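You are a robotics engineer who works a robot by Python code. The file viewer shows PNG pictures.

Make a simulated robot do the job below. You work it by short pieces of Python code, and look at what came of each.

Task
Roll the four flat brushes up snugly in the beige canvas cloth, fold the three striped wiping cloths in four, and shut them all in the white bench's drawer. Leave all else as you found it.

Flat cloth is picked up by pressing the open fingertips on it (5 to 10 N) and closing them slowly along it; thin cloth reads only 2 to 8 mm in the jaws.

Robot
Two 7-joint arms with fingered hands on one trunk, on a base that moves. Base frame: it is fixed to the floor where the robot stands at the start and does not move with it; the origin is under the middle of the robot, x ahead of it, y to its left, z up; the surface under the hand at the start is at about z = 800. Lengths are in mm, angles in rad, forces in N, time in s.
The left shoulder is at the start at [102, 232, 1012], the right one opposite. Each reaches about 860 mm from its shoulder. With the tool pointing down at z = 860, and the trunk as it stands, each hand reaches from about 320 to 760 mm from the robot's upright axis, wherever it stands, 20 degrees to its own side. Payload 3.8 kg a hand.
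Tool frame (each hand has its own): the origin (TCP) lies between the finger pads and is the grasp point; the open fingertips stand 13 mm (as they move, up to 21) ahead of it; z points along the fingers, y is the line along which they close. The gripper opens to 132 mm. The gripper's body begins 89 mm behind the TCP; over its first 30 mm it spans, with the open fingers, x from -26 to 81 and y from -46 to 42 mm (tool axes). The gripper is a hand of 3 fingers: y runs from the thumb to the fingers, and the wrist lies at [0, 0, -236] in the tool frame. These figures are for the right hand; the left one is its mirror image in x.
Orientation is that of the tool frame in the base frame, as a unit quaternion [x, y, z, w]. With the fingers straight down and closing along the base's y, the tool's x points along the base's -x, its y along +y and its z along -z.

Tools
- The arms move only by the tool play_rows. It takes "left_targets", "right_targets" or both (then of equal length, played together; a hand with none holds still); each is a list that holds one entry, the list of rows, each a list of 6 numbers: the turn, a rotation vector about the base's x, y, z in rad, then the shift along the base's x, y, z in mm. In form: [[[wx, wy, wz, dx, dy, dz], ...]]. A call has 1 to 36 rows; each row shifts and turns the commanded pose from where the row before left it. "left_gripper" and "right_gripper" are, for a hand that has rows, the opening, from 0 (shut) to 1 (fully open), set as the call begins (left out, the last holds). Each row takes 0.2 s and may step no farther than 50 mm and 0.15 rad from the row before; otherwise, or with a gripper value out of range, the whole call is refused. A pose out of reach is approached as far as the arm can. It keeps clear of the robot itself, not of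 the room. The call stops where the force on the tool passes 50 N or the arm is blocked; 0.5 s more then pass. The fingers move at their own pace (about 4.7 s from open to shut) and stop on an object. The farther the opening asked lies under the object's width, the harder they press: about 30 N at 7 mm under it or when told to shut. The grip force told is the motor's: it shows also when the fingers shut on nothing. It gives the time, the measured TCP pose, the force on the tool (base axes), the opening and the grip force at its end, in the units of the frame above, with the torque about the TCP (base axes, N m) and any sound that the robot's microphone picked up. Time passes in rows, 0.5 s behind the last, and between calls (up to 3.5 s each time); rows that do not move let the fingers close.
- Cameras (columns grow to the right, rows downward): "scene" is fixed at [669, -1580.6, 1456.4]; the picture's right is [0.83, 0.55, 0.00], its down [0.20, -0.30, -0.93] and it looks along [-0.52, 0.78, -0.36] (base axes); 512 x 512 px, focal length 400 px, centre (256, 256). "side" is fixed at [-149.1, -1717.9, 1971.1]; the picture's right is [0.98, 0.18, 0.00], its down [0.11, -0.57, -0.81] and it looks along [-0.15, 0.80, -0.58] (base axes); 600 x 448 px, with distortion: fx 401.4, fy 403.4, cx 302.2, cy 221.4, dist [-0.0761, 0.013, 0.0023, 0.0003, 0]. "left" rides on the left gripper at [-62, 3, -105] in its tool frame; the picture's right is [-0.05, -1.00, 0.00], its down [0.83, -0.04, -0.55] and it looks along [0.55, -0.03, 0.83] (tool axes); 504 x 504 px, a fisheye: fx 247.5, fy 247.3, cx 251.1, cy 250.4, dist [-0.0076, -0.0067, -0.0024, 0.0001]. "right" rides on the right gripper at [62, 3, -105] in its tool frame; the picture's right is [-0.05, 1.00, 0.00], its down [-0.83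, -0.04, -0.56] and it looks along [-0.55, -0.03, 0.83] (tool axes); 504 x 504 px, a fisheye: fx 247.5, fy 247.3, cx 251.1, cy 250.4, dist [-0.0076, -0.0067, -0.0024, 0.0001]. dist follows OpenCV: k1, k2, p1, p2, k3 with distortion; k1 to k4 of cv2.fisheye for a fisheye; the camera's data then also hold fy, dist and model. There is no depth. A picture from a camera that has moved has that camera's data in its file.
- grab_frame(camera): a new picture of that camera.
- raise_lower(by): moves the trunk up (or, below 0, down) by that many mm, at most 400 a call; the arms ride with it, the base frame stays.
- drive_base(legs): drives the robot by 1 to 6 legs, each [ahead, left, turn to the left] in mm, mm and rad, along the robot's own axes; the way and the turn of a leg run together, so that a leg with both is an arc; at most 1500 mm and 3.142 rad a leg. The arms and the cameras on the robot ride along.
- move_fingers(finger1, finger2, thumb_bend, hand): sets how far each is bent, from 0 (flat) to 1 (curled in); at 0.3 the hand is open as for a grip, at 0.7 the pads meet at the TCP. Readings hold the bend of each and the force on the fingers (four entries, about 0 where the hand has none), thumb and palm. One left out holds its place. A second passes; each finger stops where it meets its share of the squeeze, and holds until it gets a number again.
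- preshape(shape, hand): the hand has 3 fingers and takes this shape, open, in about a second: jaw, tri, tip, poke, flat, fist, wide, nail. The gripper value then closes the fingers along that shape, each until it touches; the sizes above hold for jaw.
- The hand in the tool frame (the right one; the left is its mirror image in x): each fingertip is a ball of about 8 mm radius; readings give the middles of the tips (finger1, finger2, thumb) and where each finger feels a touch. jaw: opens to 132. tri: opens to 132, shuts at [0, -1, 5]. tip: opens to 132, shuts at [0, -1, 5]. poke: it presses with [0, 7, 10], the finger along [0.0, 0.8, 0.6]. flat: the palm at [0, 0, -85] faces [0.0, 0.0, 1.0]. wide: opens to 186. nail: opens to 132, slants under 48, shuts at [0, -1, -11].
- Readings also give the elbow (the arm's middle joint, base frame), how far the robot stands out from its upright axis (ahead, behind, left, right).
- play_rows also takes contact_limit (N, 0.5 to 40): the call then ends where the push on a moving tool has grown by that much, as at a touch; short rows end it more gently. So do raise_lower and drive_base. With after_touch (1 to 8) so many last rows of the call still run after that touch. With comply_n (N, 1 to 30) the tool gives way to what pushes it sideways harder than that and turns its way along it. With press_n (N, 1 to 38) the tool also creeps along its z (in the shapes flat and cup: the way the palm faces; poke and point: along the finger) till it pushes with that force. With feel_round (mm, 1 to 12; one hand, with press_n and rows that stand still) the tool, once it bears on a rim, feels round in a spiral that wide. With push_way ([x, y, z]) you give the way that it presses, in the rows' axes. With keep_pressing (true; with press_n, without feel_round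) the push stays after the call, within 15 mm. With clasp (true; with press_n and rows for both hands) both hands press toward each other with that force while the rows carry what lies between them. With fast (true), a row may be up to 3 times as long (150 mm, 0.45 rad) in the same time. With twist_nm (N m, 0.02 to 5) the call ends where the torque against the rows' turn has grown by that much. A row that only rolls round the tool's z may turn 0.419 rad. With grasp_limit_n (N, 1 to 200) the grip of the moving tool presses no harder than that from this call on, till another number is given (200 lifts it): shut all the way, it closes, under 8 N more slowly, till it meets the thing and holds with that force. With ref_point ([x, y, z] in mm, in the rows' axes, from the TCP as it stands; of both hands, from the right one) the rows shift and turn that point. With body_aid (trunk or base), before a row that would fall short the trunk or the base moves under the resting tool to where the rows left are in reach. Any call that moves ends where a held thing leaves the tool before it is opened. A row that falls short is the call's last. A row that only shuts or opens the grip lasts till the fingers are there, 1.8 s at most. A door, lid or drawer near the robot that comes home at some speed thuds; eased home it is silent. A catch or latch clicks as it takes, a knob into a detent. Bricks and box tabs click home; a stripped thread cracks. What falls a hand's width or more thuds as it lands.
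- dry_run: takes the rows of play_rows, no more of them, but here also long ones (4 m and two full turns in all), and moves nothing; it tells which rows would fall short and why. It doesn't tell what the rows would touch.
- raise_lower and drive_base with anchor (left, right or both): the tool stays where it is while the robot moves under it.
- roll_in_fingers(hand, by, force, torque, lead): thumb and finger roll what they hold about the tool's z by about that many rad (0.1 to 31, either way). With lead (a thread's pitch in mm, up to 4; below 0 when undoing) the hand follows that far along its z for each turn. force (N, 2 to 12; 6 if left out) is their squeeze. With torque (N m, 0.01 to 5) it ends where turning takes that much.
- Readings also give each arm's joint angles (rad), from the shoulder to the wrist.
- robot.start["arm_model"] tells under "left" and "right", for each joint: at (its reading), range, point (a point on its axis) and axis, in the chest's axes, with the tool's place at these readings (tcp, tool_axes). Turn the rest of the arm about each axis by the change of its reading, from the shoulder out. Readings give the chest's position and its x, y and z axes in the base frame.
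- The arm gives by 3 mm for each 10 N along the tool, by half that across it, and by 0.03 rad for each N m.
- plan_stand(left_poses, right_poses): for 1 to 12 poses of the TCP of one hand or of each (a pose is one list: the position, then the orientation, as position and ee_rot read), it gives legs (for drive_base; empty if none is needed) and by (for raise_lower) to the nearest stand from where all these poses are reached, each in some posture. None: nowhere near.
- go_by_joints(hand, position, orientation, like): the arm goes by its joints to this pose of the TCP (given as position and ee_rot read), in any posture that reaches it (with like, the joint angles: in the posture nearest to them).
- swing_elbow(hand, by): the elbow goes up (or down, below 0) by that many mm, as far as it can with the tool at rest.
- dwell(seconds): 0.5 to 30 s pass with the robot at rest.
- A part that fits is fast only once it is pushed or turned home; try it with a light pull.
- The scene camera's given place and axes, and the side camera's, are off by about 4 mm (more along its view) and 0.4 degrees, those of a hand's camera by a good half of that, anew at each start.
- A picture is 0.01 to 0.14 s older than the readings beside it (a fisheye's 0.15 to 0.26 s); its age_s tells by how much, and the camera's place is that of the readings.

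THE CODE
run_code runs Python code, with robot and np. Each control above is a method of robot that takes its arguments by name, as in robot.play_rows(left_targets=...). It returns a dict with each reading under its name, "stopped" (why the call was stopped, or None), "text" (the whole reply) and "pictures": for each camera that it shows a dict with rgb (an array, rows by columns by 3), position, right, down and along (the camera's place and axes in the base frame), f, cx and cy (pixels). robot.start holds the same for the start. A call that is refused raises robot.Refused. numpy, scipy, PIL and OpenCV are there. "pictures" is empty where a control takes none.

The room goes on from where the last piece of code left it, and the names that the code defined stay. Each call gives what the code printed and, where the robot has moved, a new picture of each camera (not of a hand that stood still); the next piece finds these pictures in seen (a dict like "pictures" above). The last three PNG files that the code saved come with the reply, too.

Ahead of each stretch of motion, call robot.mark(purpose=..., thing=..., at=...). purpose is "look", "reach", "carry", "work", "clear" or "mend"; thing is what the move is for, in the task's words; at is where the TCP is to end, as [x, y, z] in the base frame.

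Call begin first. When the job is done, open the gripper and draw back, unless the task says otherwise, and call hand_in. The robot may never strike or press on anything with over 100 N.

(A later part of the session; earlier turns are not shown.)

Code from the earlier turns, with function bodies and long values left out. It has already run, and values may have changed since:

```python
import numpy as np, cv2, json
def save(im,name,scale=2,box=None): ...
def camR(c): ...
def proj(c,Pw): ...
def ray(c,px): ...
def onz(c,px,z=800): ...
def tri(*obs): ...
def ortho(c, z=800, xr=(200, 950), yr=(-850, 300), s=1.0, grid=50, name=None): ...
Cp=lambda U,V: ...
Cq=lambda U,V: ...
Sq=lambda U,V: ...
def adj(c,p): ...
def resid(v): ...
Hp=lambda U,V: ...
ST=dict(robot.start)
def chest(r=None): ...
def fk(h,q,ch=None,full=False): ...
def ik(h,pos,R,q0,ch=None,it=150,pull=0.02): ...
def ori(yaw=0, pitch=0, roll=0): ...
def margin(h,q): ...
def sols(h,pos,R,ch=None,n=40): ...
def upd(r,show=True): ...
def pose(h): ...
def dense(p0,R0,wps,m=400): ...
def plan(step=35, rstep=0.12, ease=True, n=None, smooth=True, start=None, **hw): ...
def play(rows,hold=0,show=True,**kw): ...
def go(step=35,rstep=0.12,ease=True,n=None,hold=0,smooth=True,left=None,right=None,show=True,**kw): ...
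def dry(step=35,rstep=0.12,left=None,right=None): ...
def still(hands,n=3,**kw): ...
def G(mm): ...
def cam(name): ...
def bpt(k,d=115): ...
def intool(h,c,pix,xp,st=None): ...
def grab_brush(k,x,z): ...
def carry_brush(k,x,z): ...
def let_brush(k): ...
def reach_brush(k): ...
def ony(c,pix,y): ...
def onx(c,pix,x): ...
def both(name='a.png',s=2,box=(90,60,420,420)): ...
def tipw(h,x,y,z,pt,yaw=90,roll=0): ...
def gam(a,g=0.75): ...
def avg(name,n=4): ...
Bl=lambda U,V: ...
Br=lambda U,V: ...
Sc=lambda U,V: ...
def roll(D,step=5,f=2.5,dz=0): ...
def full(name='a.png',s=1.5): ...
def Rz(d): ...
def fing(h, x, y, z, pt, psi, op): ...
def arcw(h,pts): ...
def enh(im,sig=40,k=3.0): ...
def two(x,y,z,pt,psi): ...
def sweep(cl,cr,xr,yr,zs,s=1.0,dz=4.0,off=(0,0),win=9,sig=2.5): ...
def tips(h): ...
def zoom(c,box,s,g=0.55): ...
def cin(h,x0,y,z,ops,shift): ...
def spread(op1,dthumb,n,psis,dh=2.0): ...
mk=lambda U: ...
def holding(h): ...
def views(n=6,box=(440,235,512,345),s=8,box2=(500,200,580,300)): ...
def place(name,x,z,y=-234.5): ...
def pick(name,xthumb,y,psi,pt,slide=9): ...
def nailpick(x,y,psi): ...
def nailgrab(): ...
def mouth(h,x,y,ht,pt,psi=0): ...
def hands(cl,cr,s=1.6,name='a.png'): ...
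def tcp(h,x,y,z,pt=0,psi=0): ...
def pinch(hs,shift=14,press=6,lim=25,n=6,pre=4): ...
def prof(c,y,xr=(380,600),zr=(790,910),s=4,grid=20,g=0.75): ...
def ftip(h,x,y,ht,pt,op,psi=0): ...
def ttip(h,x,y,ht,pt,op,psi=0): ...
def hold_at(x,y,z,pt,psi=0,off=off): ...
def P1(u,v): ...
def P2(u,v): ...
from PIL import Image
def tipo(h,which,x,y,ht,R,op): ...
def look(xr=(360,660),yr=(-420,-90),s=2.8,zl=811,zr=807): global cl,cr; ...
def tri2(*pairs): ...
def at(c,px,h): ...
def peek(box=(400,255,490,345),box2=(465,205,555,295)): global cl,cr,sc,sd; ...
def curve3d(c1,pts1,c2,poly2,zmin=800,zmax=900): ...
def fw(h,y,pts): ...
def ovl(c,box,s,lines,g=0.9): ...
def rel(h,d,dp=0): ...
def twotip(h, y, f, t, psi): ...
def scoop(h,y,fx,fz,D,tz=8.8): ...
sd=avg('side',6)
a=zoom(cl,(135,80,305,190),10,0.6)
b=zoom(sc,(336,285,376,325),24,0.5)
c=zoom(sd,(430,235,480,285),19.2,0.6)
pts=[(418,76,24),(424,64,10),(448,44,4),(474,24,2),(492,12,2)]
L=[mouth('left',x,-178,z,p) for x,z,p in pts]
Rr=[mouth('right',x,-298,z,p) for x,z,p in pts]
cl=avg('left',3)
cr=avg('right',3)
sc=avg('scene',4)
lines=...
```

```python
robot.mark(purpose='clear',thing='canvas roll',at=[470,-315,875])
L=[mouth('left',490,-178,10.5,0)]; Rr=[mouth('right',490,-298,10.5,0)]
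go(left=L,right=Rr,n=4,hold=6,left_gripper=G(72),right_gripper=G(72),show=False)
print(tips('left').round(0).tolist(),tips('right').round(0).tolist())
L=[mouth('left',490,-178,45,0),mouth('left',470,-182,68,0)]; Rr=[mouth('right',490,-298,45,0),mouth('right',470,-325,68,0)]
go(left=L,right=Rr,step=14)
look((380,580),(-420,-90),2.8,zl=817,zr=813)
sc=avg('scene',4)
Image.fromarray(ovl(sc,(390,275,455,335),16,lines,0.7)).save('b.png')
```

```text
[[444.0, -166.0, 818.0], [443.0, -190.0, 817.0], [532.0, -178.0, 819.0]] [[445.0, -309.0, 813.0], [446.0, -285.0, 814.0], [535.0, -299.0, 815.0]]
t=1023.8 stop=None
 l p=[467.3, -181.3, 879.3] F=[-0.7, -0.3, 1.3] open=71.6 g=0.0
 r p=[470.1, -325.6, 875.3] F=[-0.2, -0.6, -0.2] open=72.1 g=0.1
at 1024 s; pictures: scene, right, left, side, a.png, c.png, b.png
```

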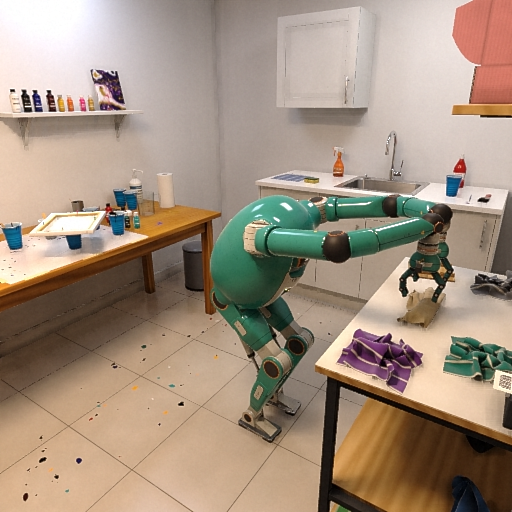

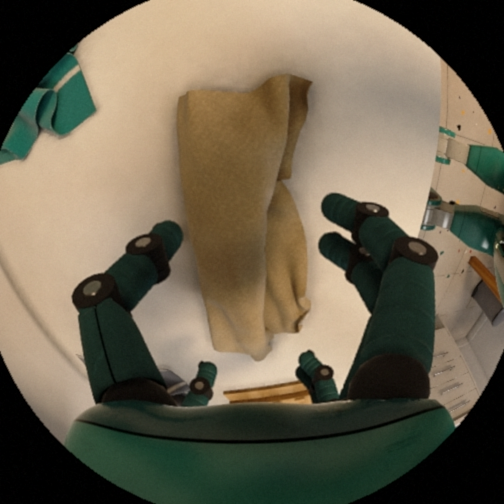

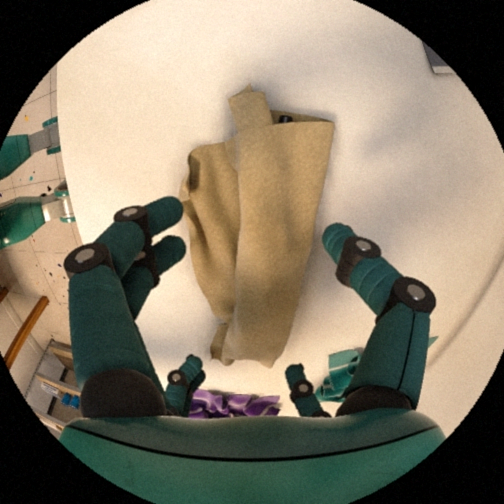

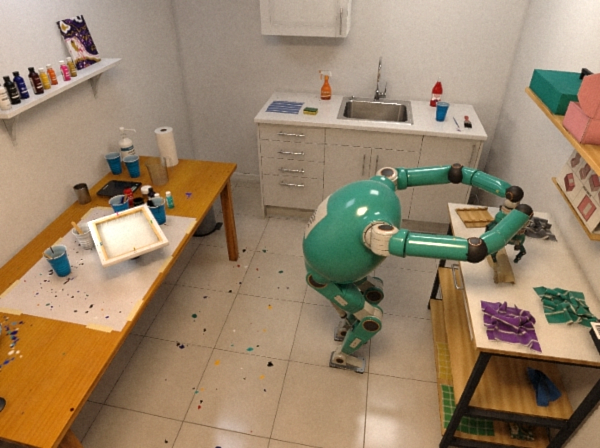

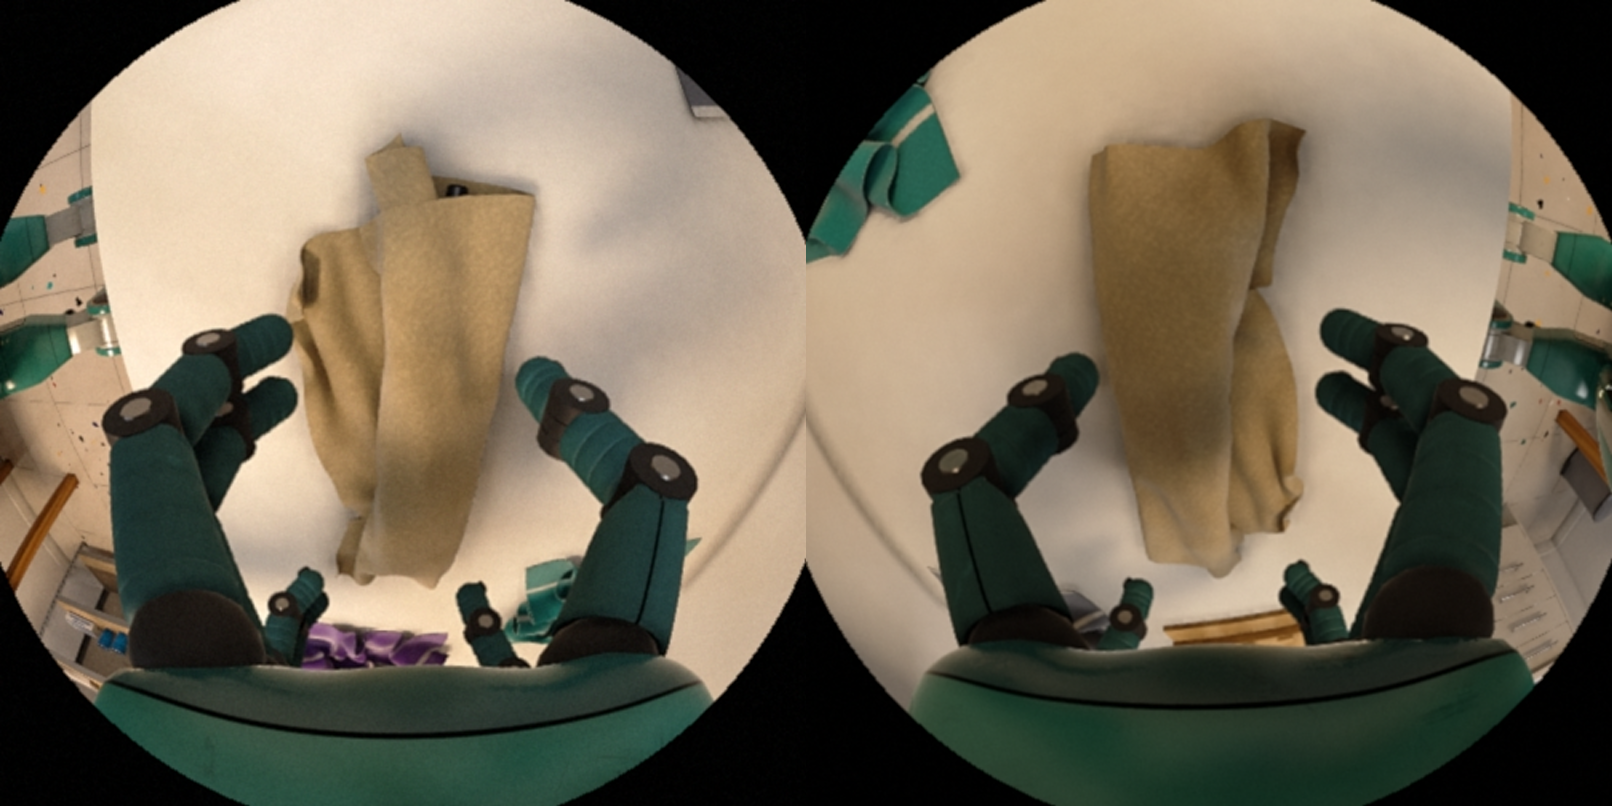

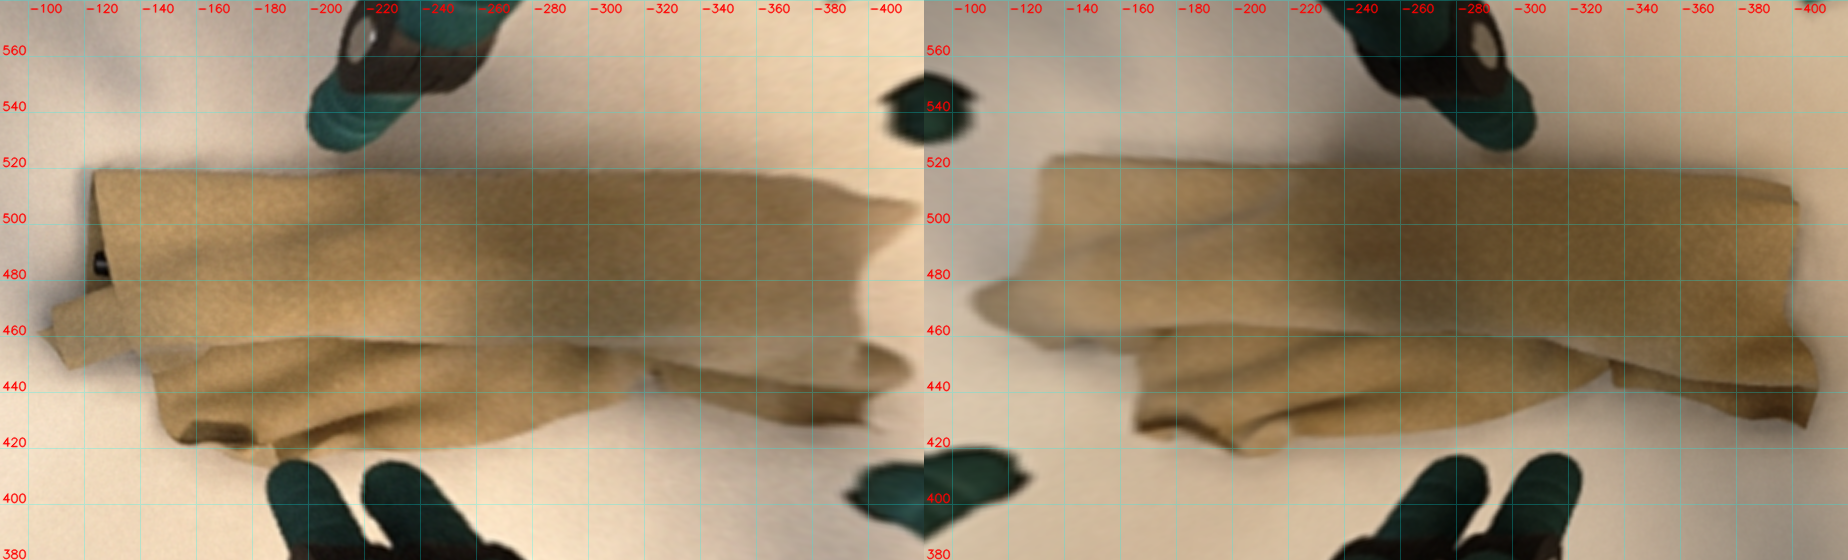

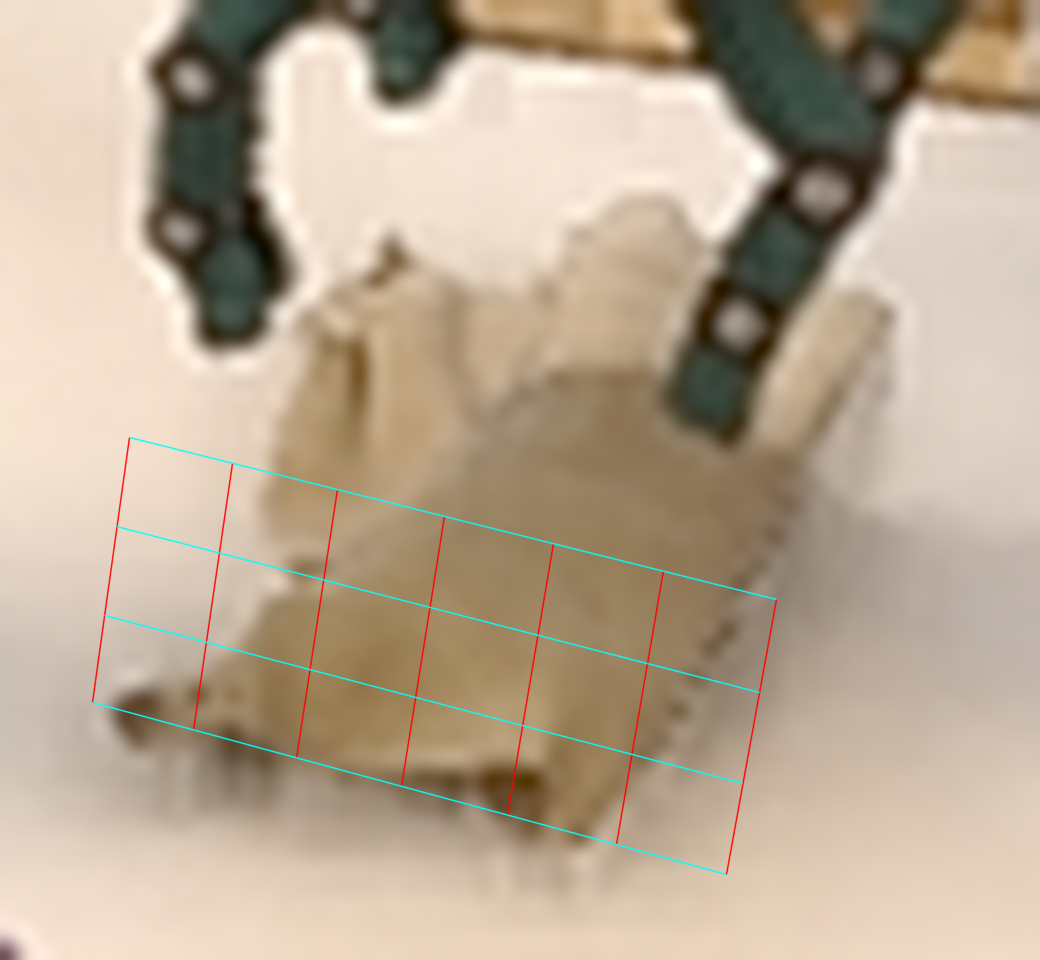

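```python
robot.mark(purpose='mend',thing='beige canvas cloth (open the outer turn)',at=[437,-378,845])
r=robot.drive_base(legs=[[140,-15,0]],anchor='both'); upd(r)
print([ (k,r[k]) for k in r if 'base' in k or 'chest' in k])
go(left=[mouth('left',432,-212,36,0)],right=[mouth('right',437,-378,36,0)],n=8,left_gripper=G(26),right_gripper=G(24))
look((380,580),(-440,-110),2.8,zl=811,zr=807)
sc=avg('scene',4)
Image.fromarray(ovl(sc,(385,275,450,335),16,lines,0.7)).save('b.png')
```

```text
t=1027.3 stop=None
 l p=[467.8, -183.6, 878.9] F=[-0.5, -0.3, 1.0] open=71.6 g=0.1
 r p=[470.8, -326.2, 875.4] F=[-0.4, -0.7, -0.1] open=71.7 g=0.1
[('chest position', [40.8, -250.0, 1002.9]), ('chest axes', [[0.8439, -0.0048, -0.5364], [0.0057, 1.0, 0.0002], [0.5364, -0.0032, 0.8439]])]
t=1029.2 stop=None
 l p=[428.5, -211.7, 848.1] F=[-0.3, -0.2, 0.7] open=25.8 g=0.2
 r p=[437.3, -377.6, 844.0] F=[-0.4, -0.7, -0.3] open=23.0 g=0.0
at 1029 s; pictures: scene, right, left, side, a.png, c.png, b.png
```

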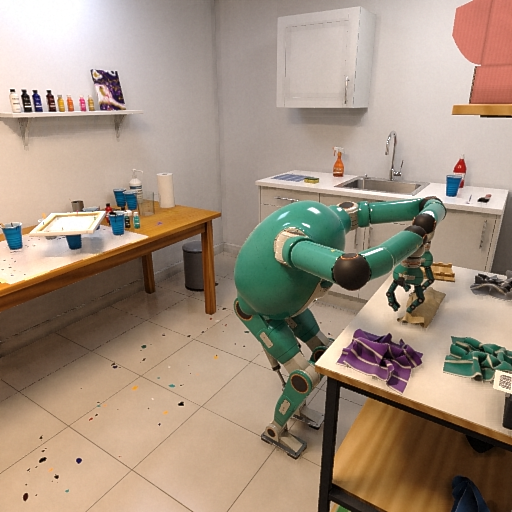

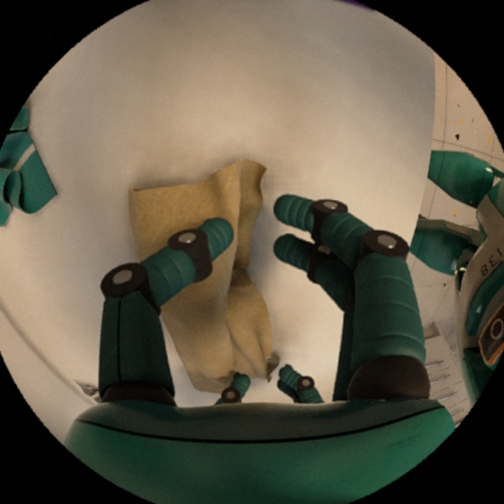

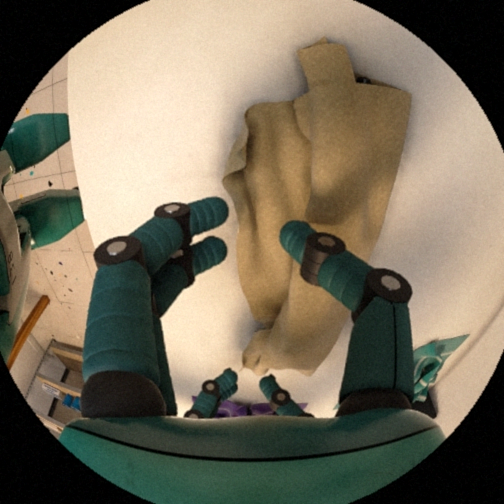

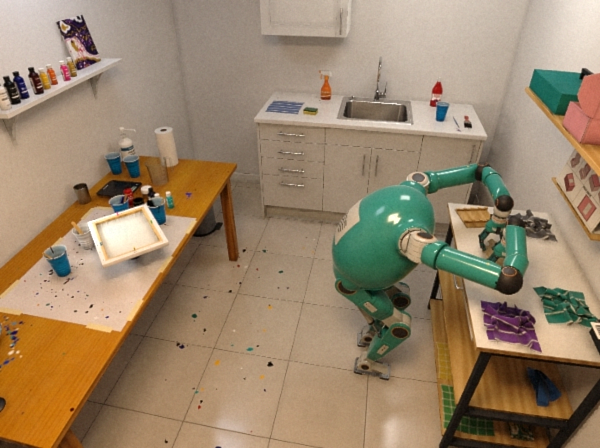

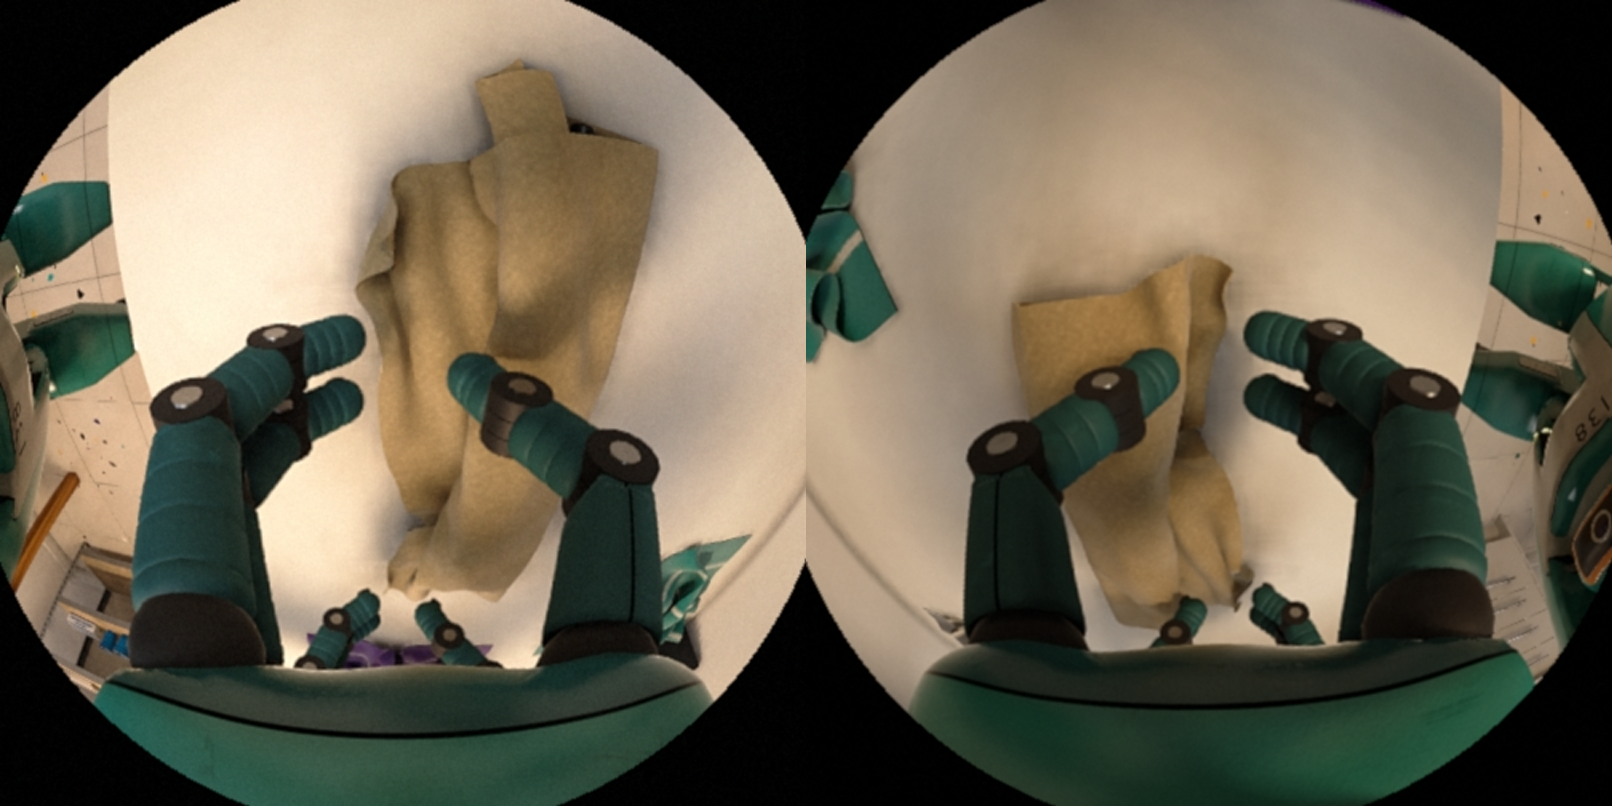

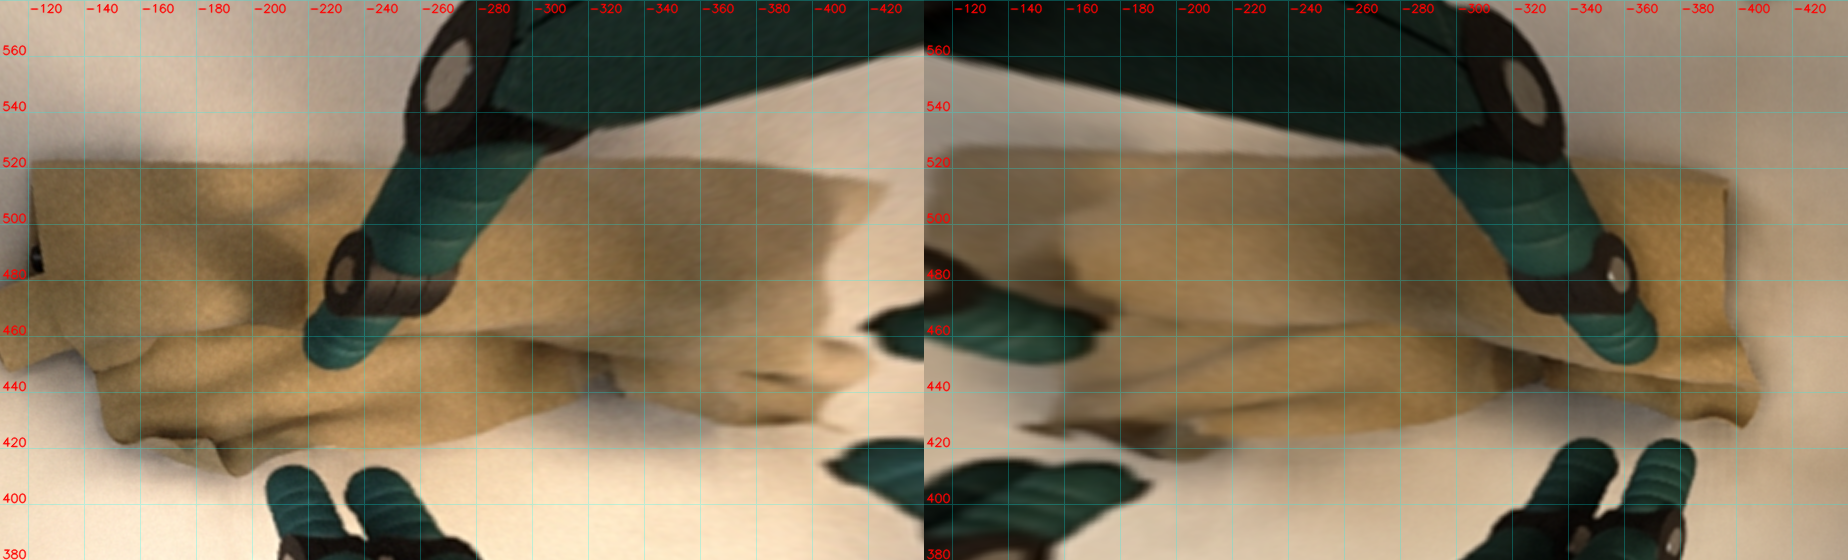

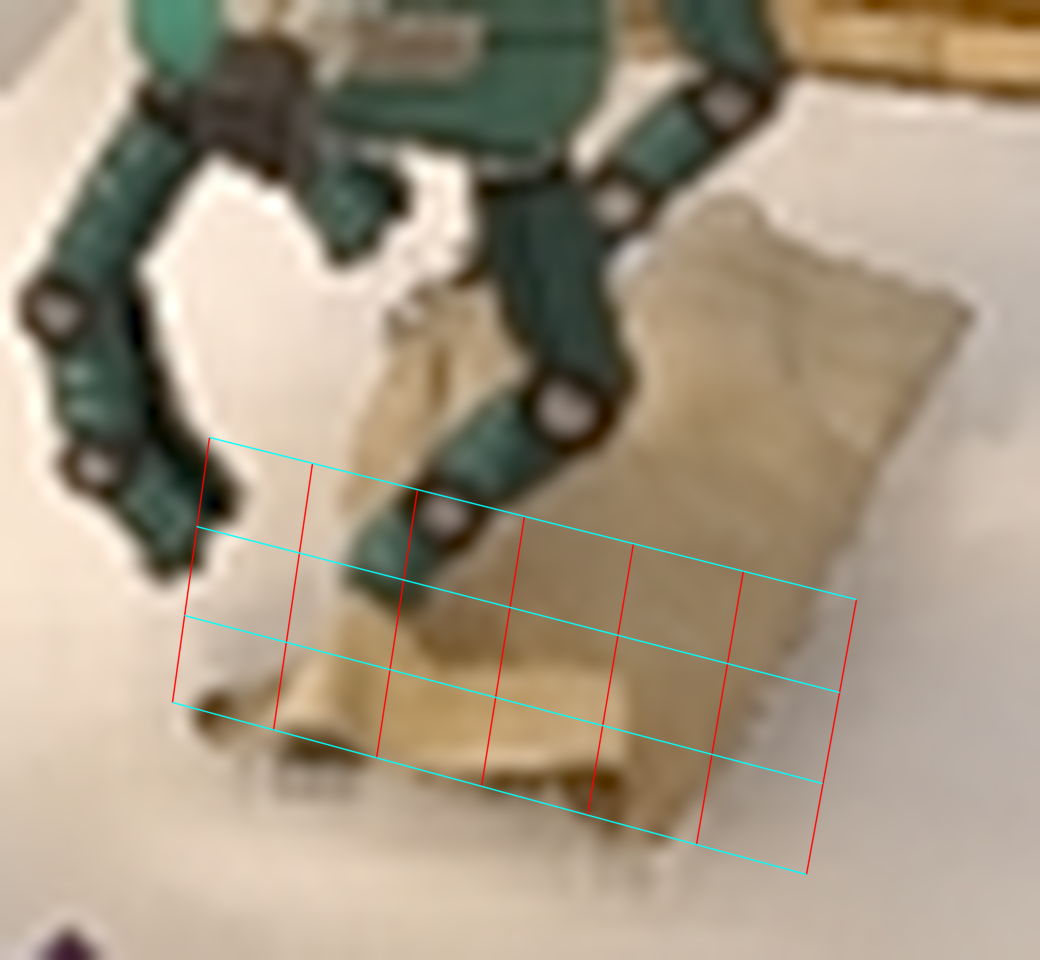

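```python
go(left=[mouth('left',431,-217,9,0)],right=[mouth('right',435,-381,9,0)],n=5,show=False)
pinch(['left','right'],shift={'left':-10,'right':-8},press=5)
print(tips('left').round(0).tolist(),tips('right').round(0).tolist())
look((380,580),(-440,-110),2.8,zl=811,zr=807)
```

```text
left pressed [[407.3, -205.0, 814.7], [406.6, -229.4, 814.8], [449.7, -218.2, 815.6]] [0.0, 1.7, 0.0, 0.0, 0.1, 0.0] [-1.0, 0.2, 5.5]
right pressed [[415.1, -392.3, 809.8], [415.2, -368.9, 810.8], [456.5, -380.3, 811.7]] [1.4, 0.4, 0.0, 0.0, 0.0, 0.0] [-0.4, -1.6, 6.4]
t=1033.7 stop=None
 l p=[438.5, -217.2, 820.8] F=[-1.6, -0.4, 4.4] open=0.0 g=25.0
 r p=[442.8, -380.8, 816.5] F=[-0.5, -1.1, 3.7] open=0.0 g=24.9
holding [11.2, 9.2]
[[433.0, -205.0, 815.0], [434.0, -229.0, 815.0], [444.0, -218.0, 816.0]] [[441.0, -393.0, 813.0], [440.0, -369.0, 810.0], [449.0, -381.0, 812.0]]
at 1034 s; pictures: scene, right, left, side, a.png, c.png
```

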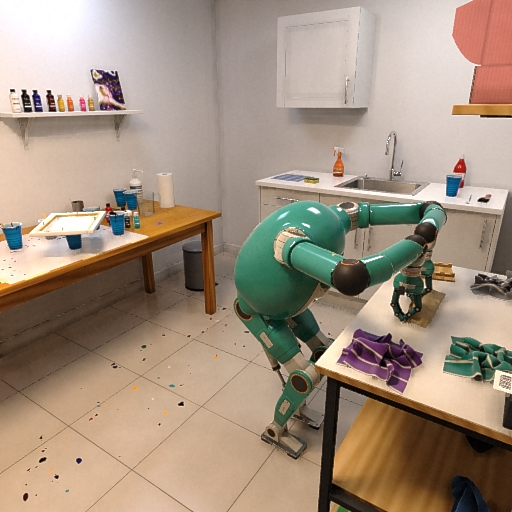

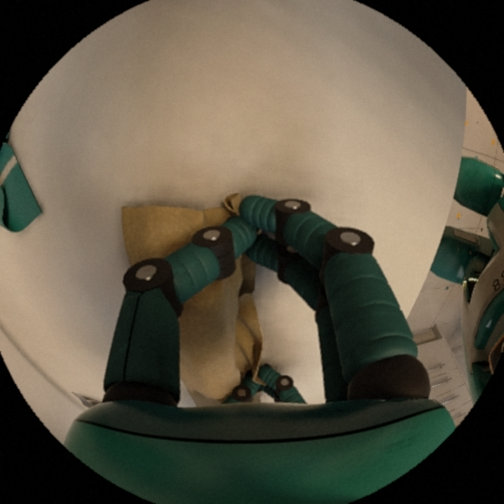

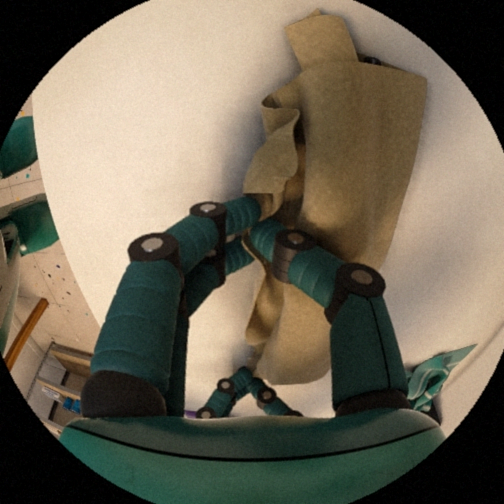

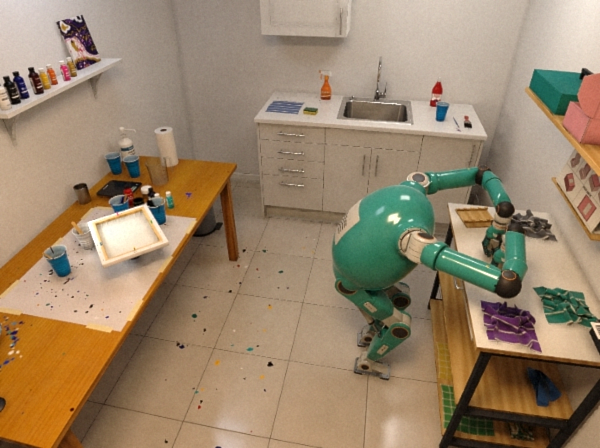

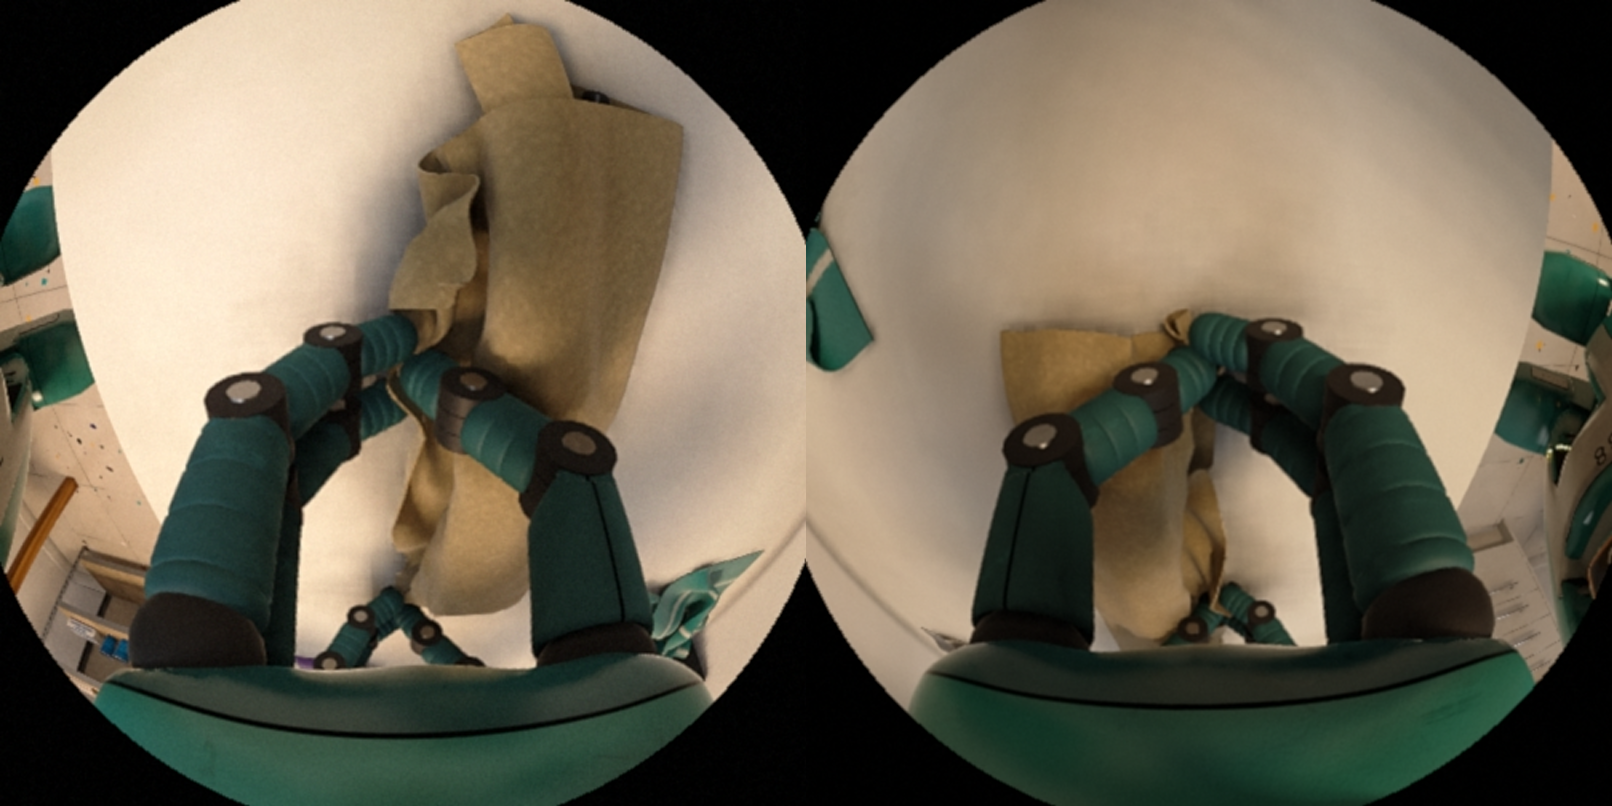

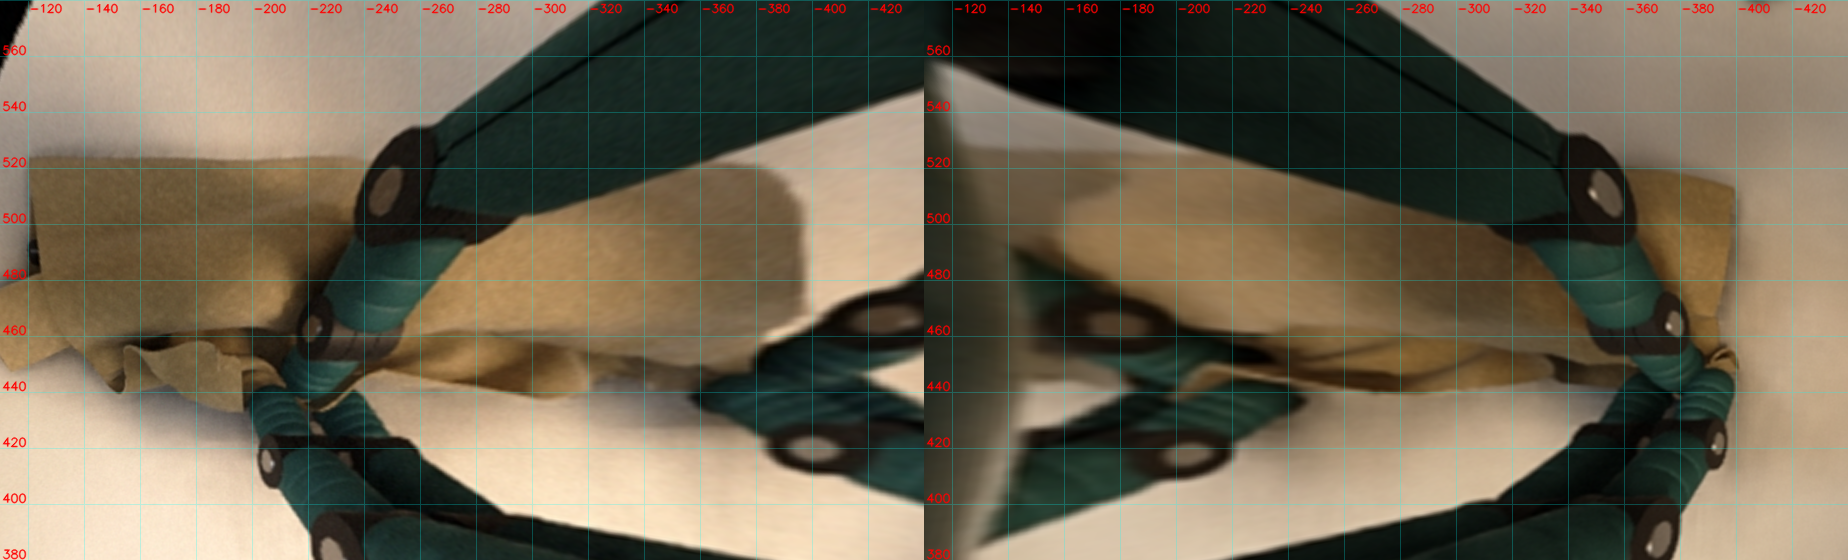

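```python
robot.mark(purpose='mend',thing='beige canvas cloth (open the outer turn)',at=[600,-380,850])
Lp=[(434,32),(446,64),(478,88),(520,97),(562,84),(596,56)]
Rp=[(440,30),(452,58),(482,78),(520,86),(558,75),(588,50)]
L=[mouth('left',x,-215,z,0) for x,z in Lp]; Rr=[mouth('right',x,-381,z,0) for x,z in Rp]
go(left=L,right=Rr,step=14)
print(holding('left'),holding('right'))
look((420,660),(-430,-100),2.8,zl=813,zr=809)
sc=avg('scene',4)
Image.fromarray(zoom(sc,(400,265,490,345),12,0.8)).save('b.png')
```

```text
t=1037.8 stop=None
 l p=[592.9, -214.6, 866.1] F=[-0.5, 0.1, 0.7] open=0.0 g=25.3
 r p=[588.3, -381.2, 855.1] F=[-0.5, -0.6, -0.1] open=0.0 g=25.3
11.2 -3.5
at 1040 s; pictures: scene, right, left, side, a.png, c.png, b.png
```

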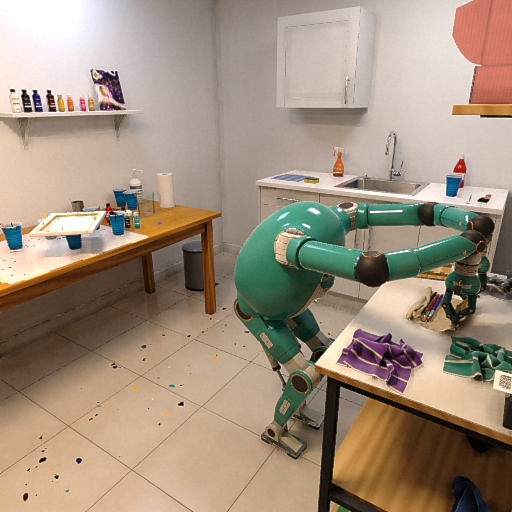

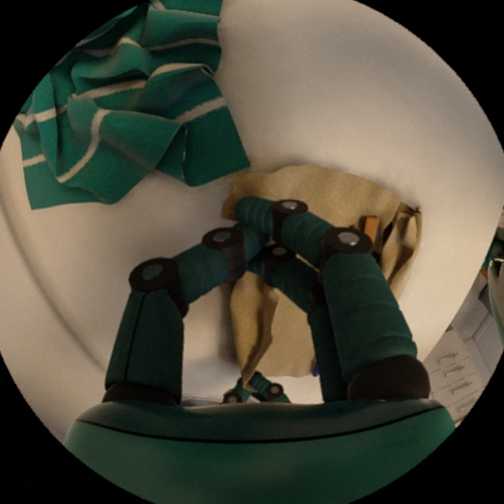

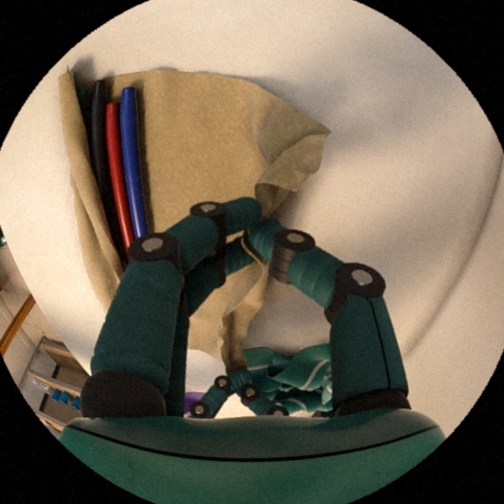

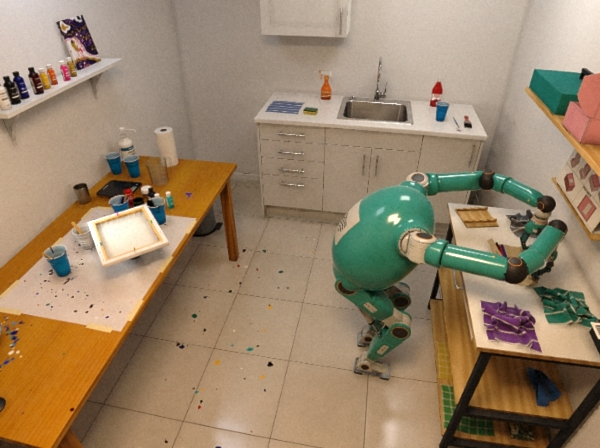

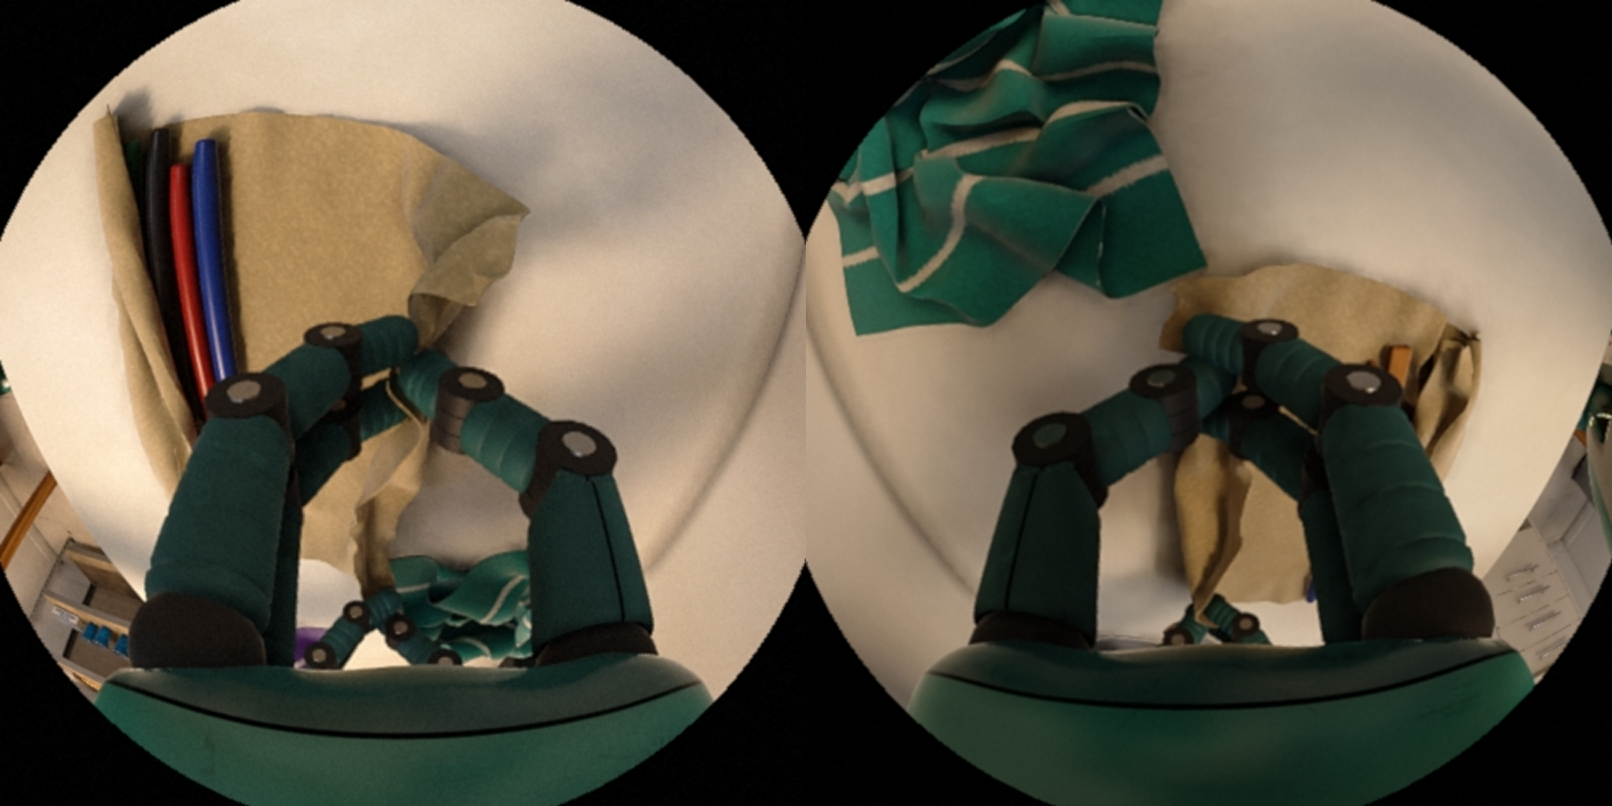

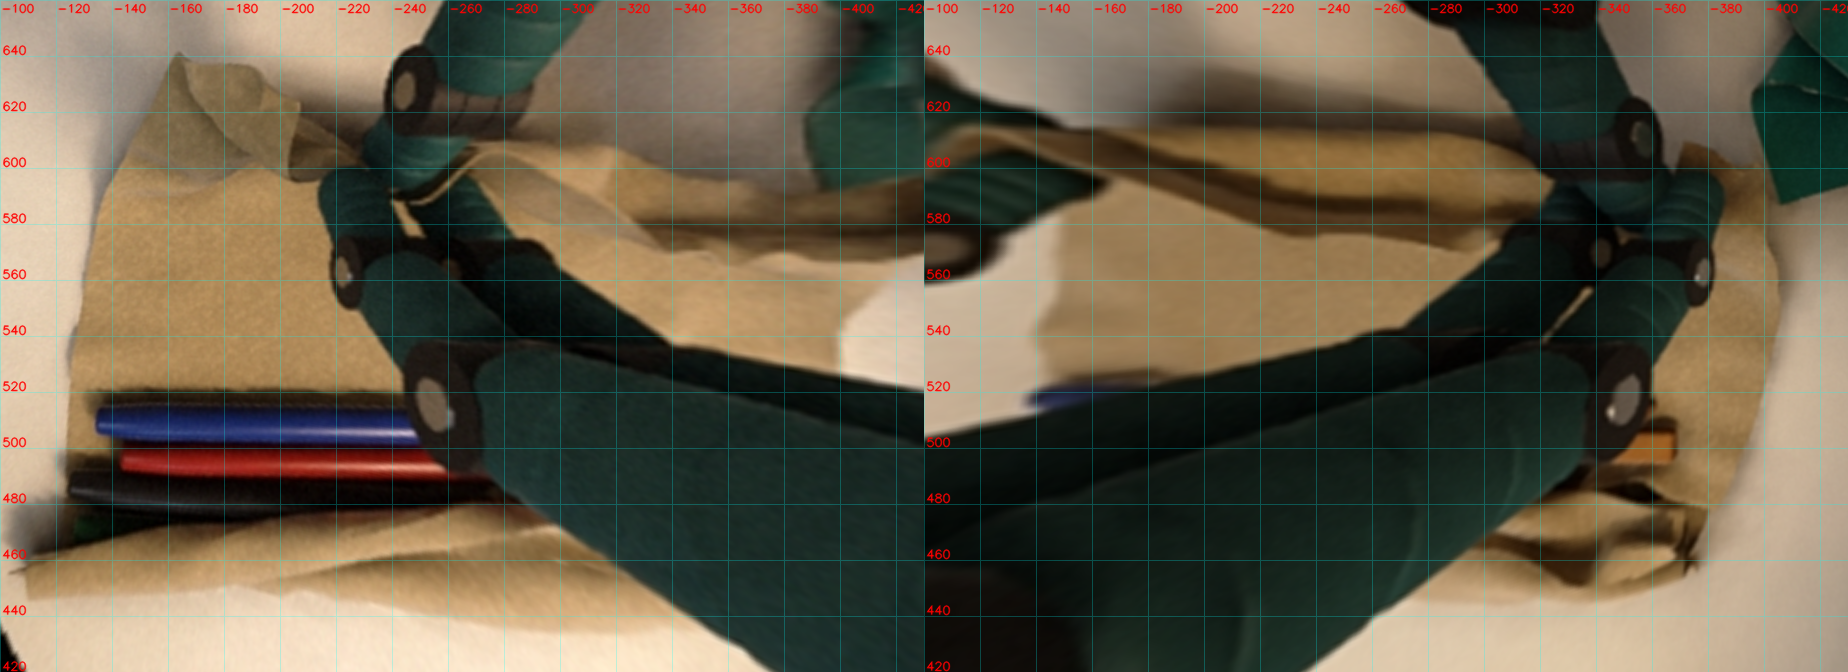

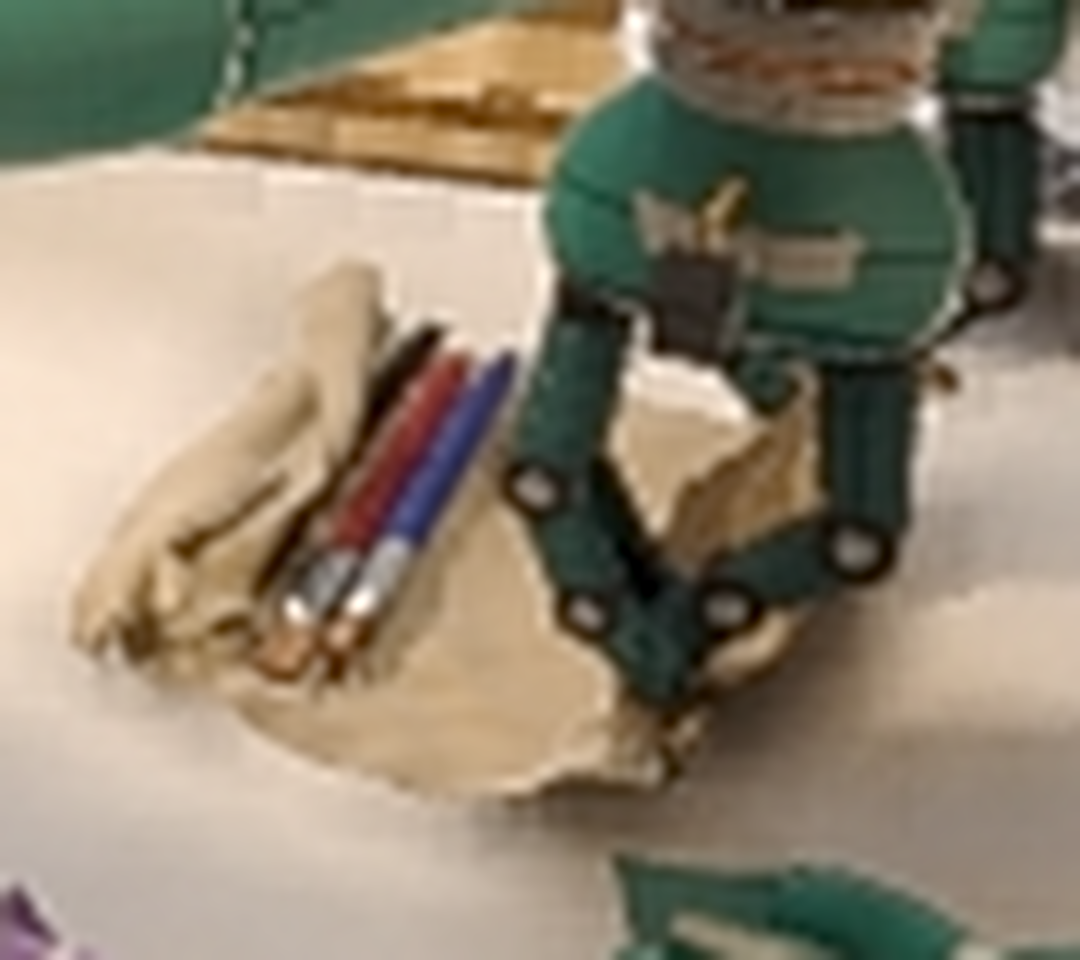

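```python
robot.mark(purpose='mend',thing='beige canvas cloth (open the outer turn)',at=[470,-350,885])
go(left=[mouth('left',612,-213,34,0),mouth('left',619,-212,14,0)],right=[mouth('right',588,-378,56,0),mouth('right',585,-374,64,0)],n=5,right_gripper=G(26),show=False)
go(left=[mouth('left',622,-212,14,0)],right=[mouth('right',570,-370,68,0)],n=4,left_gripper=G(26),show=False)
go(left=[mouth('left',622,-212,45,0),mouth('left',560,-190,75,0),mouth('left',468,-165,72,0)],right=[mouth('right',550,-365,72,0),mouth('right',510,-355,74,0),mouth('right',468,-345,72,0)],step=22,left_gripper=G(60),right_gripper=G(60))
look((400,680),(-420,-90),2.8,zl=815,zr=811)
sc=avg('scene',6)
Image.fromarray(zoom(sc,(400,275,490,340),14,0.8)).save('b.png')
```

```text
t=1045.2 stop=None
 l p=[464.5, -164.9, 883.6] F=[-0.6, -0.2, 1.1] open=59.3 g=0.1
 r p=[468.0, -344.9, 879.8] F=[-0.4, -0.8, -0.1] open=59.0 g=0.2
at 1045 s; pictures: scene, right, left, side, a.png, c.png, b.png
```

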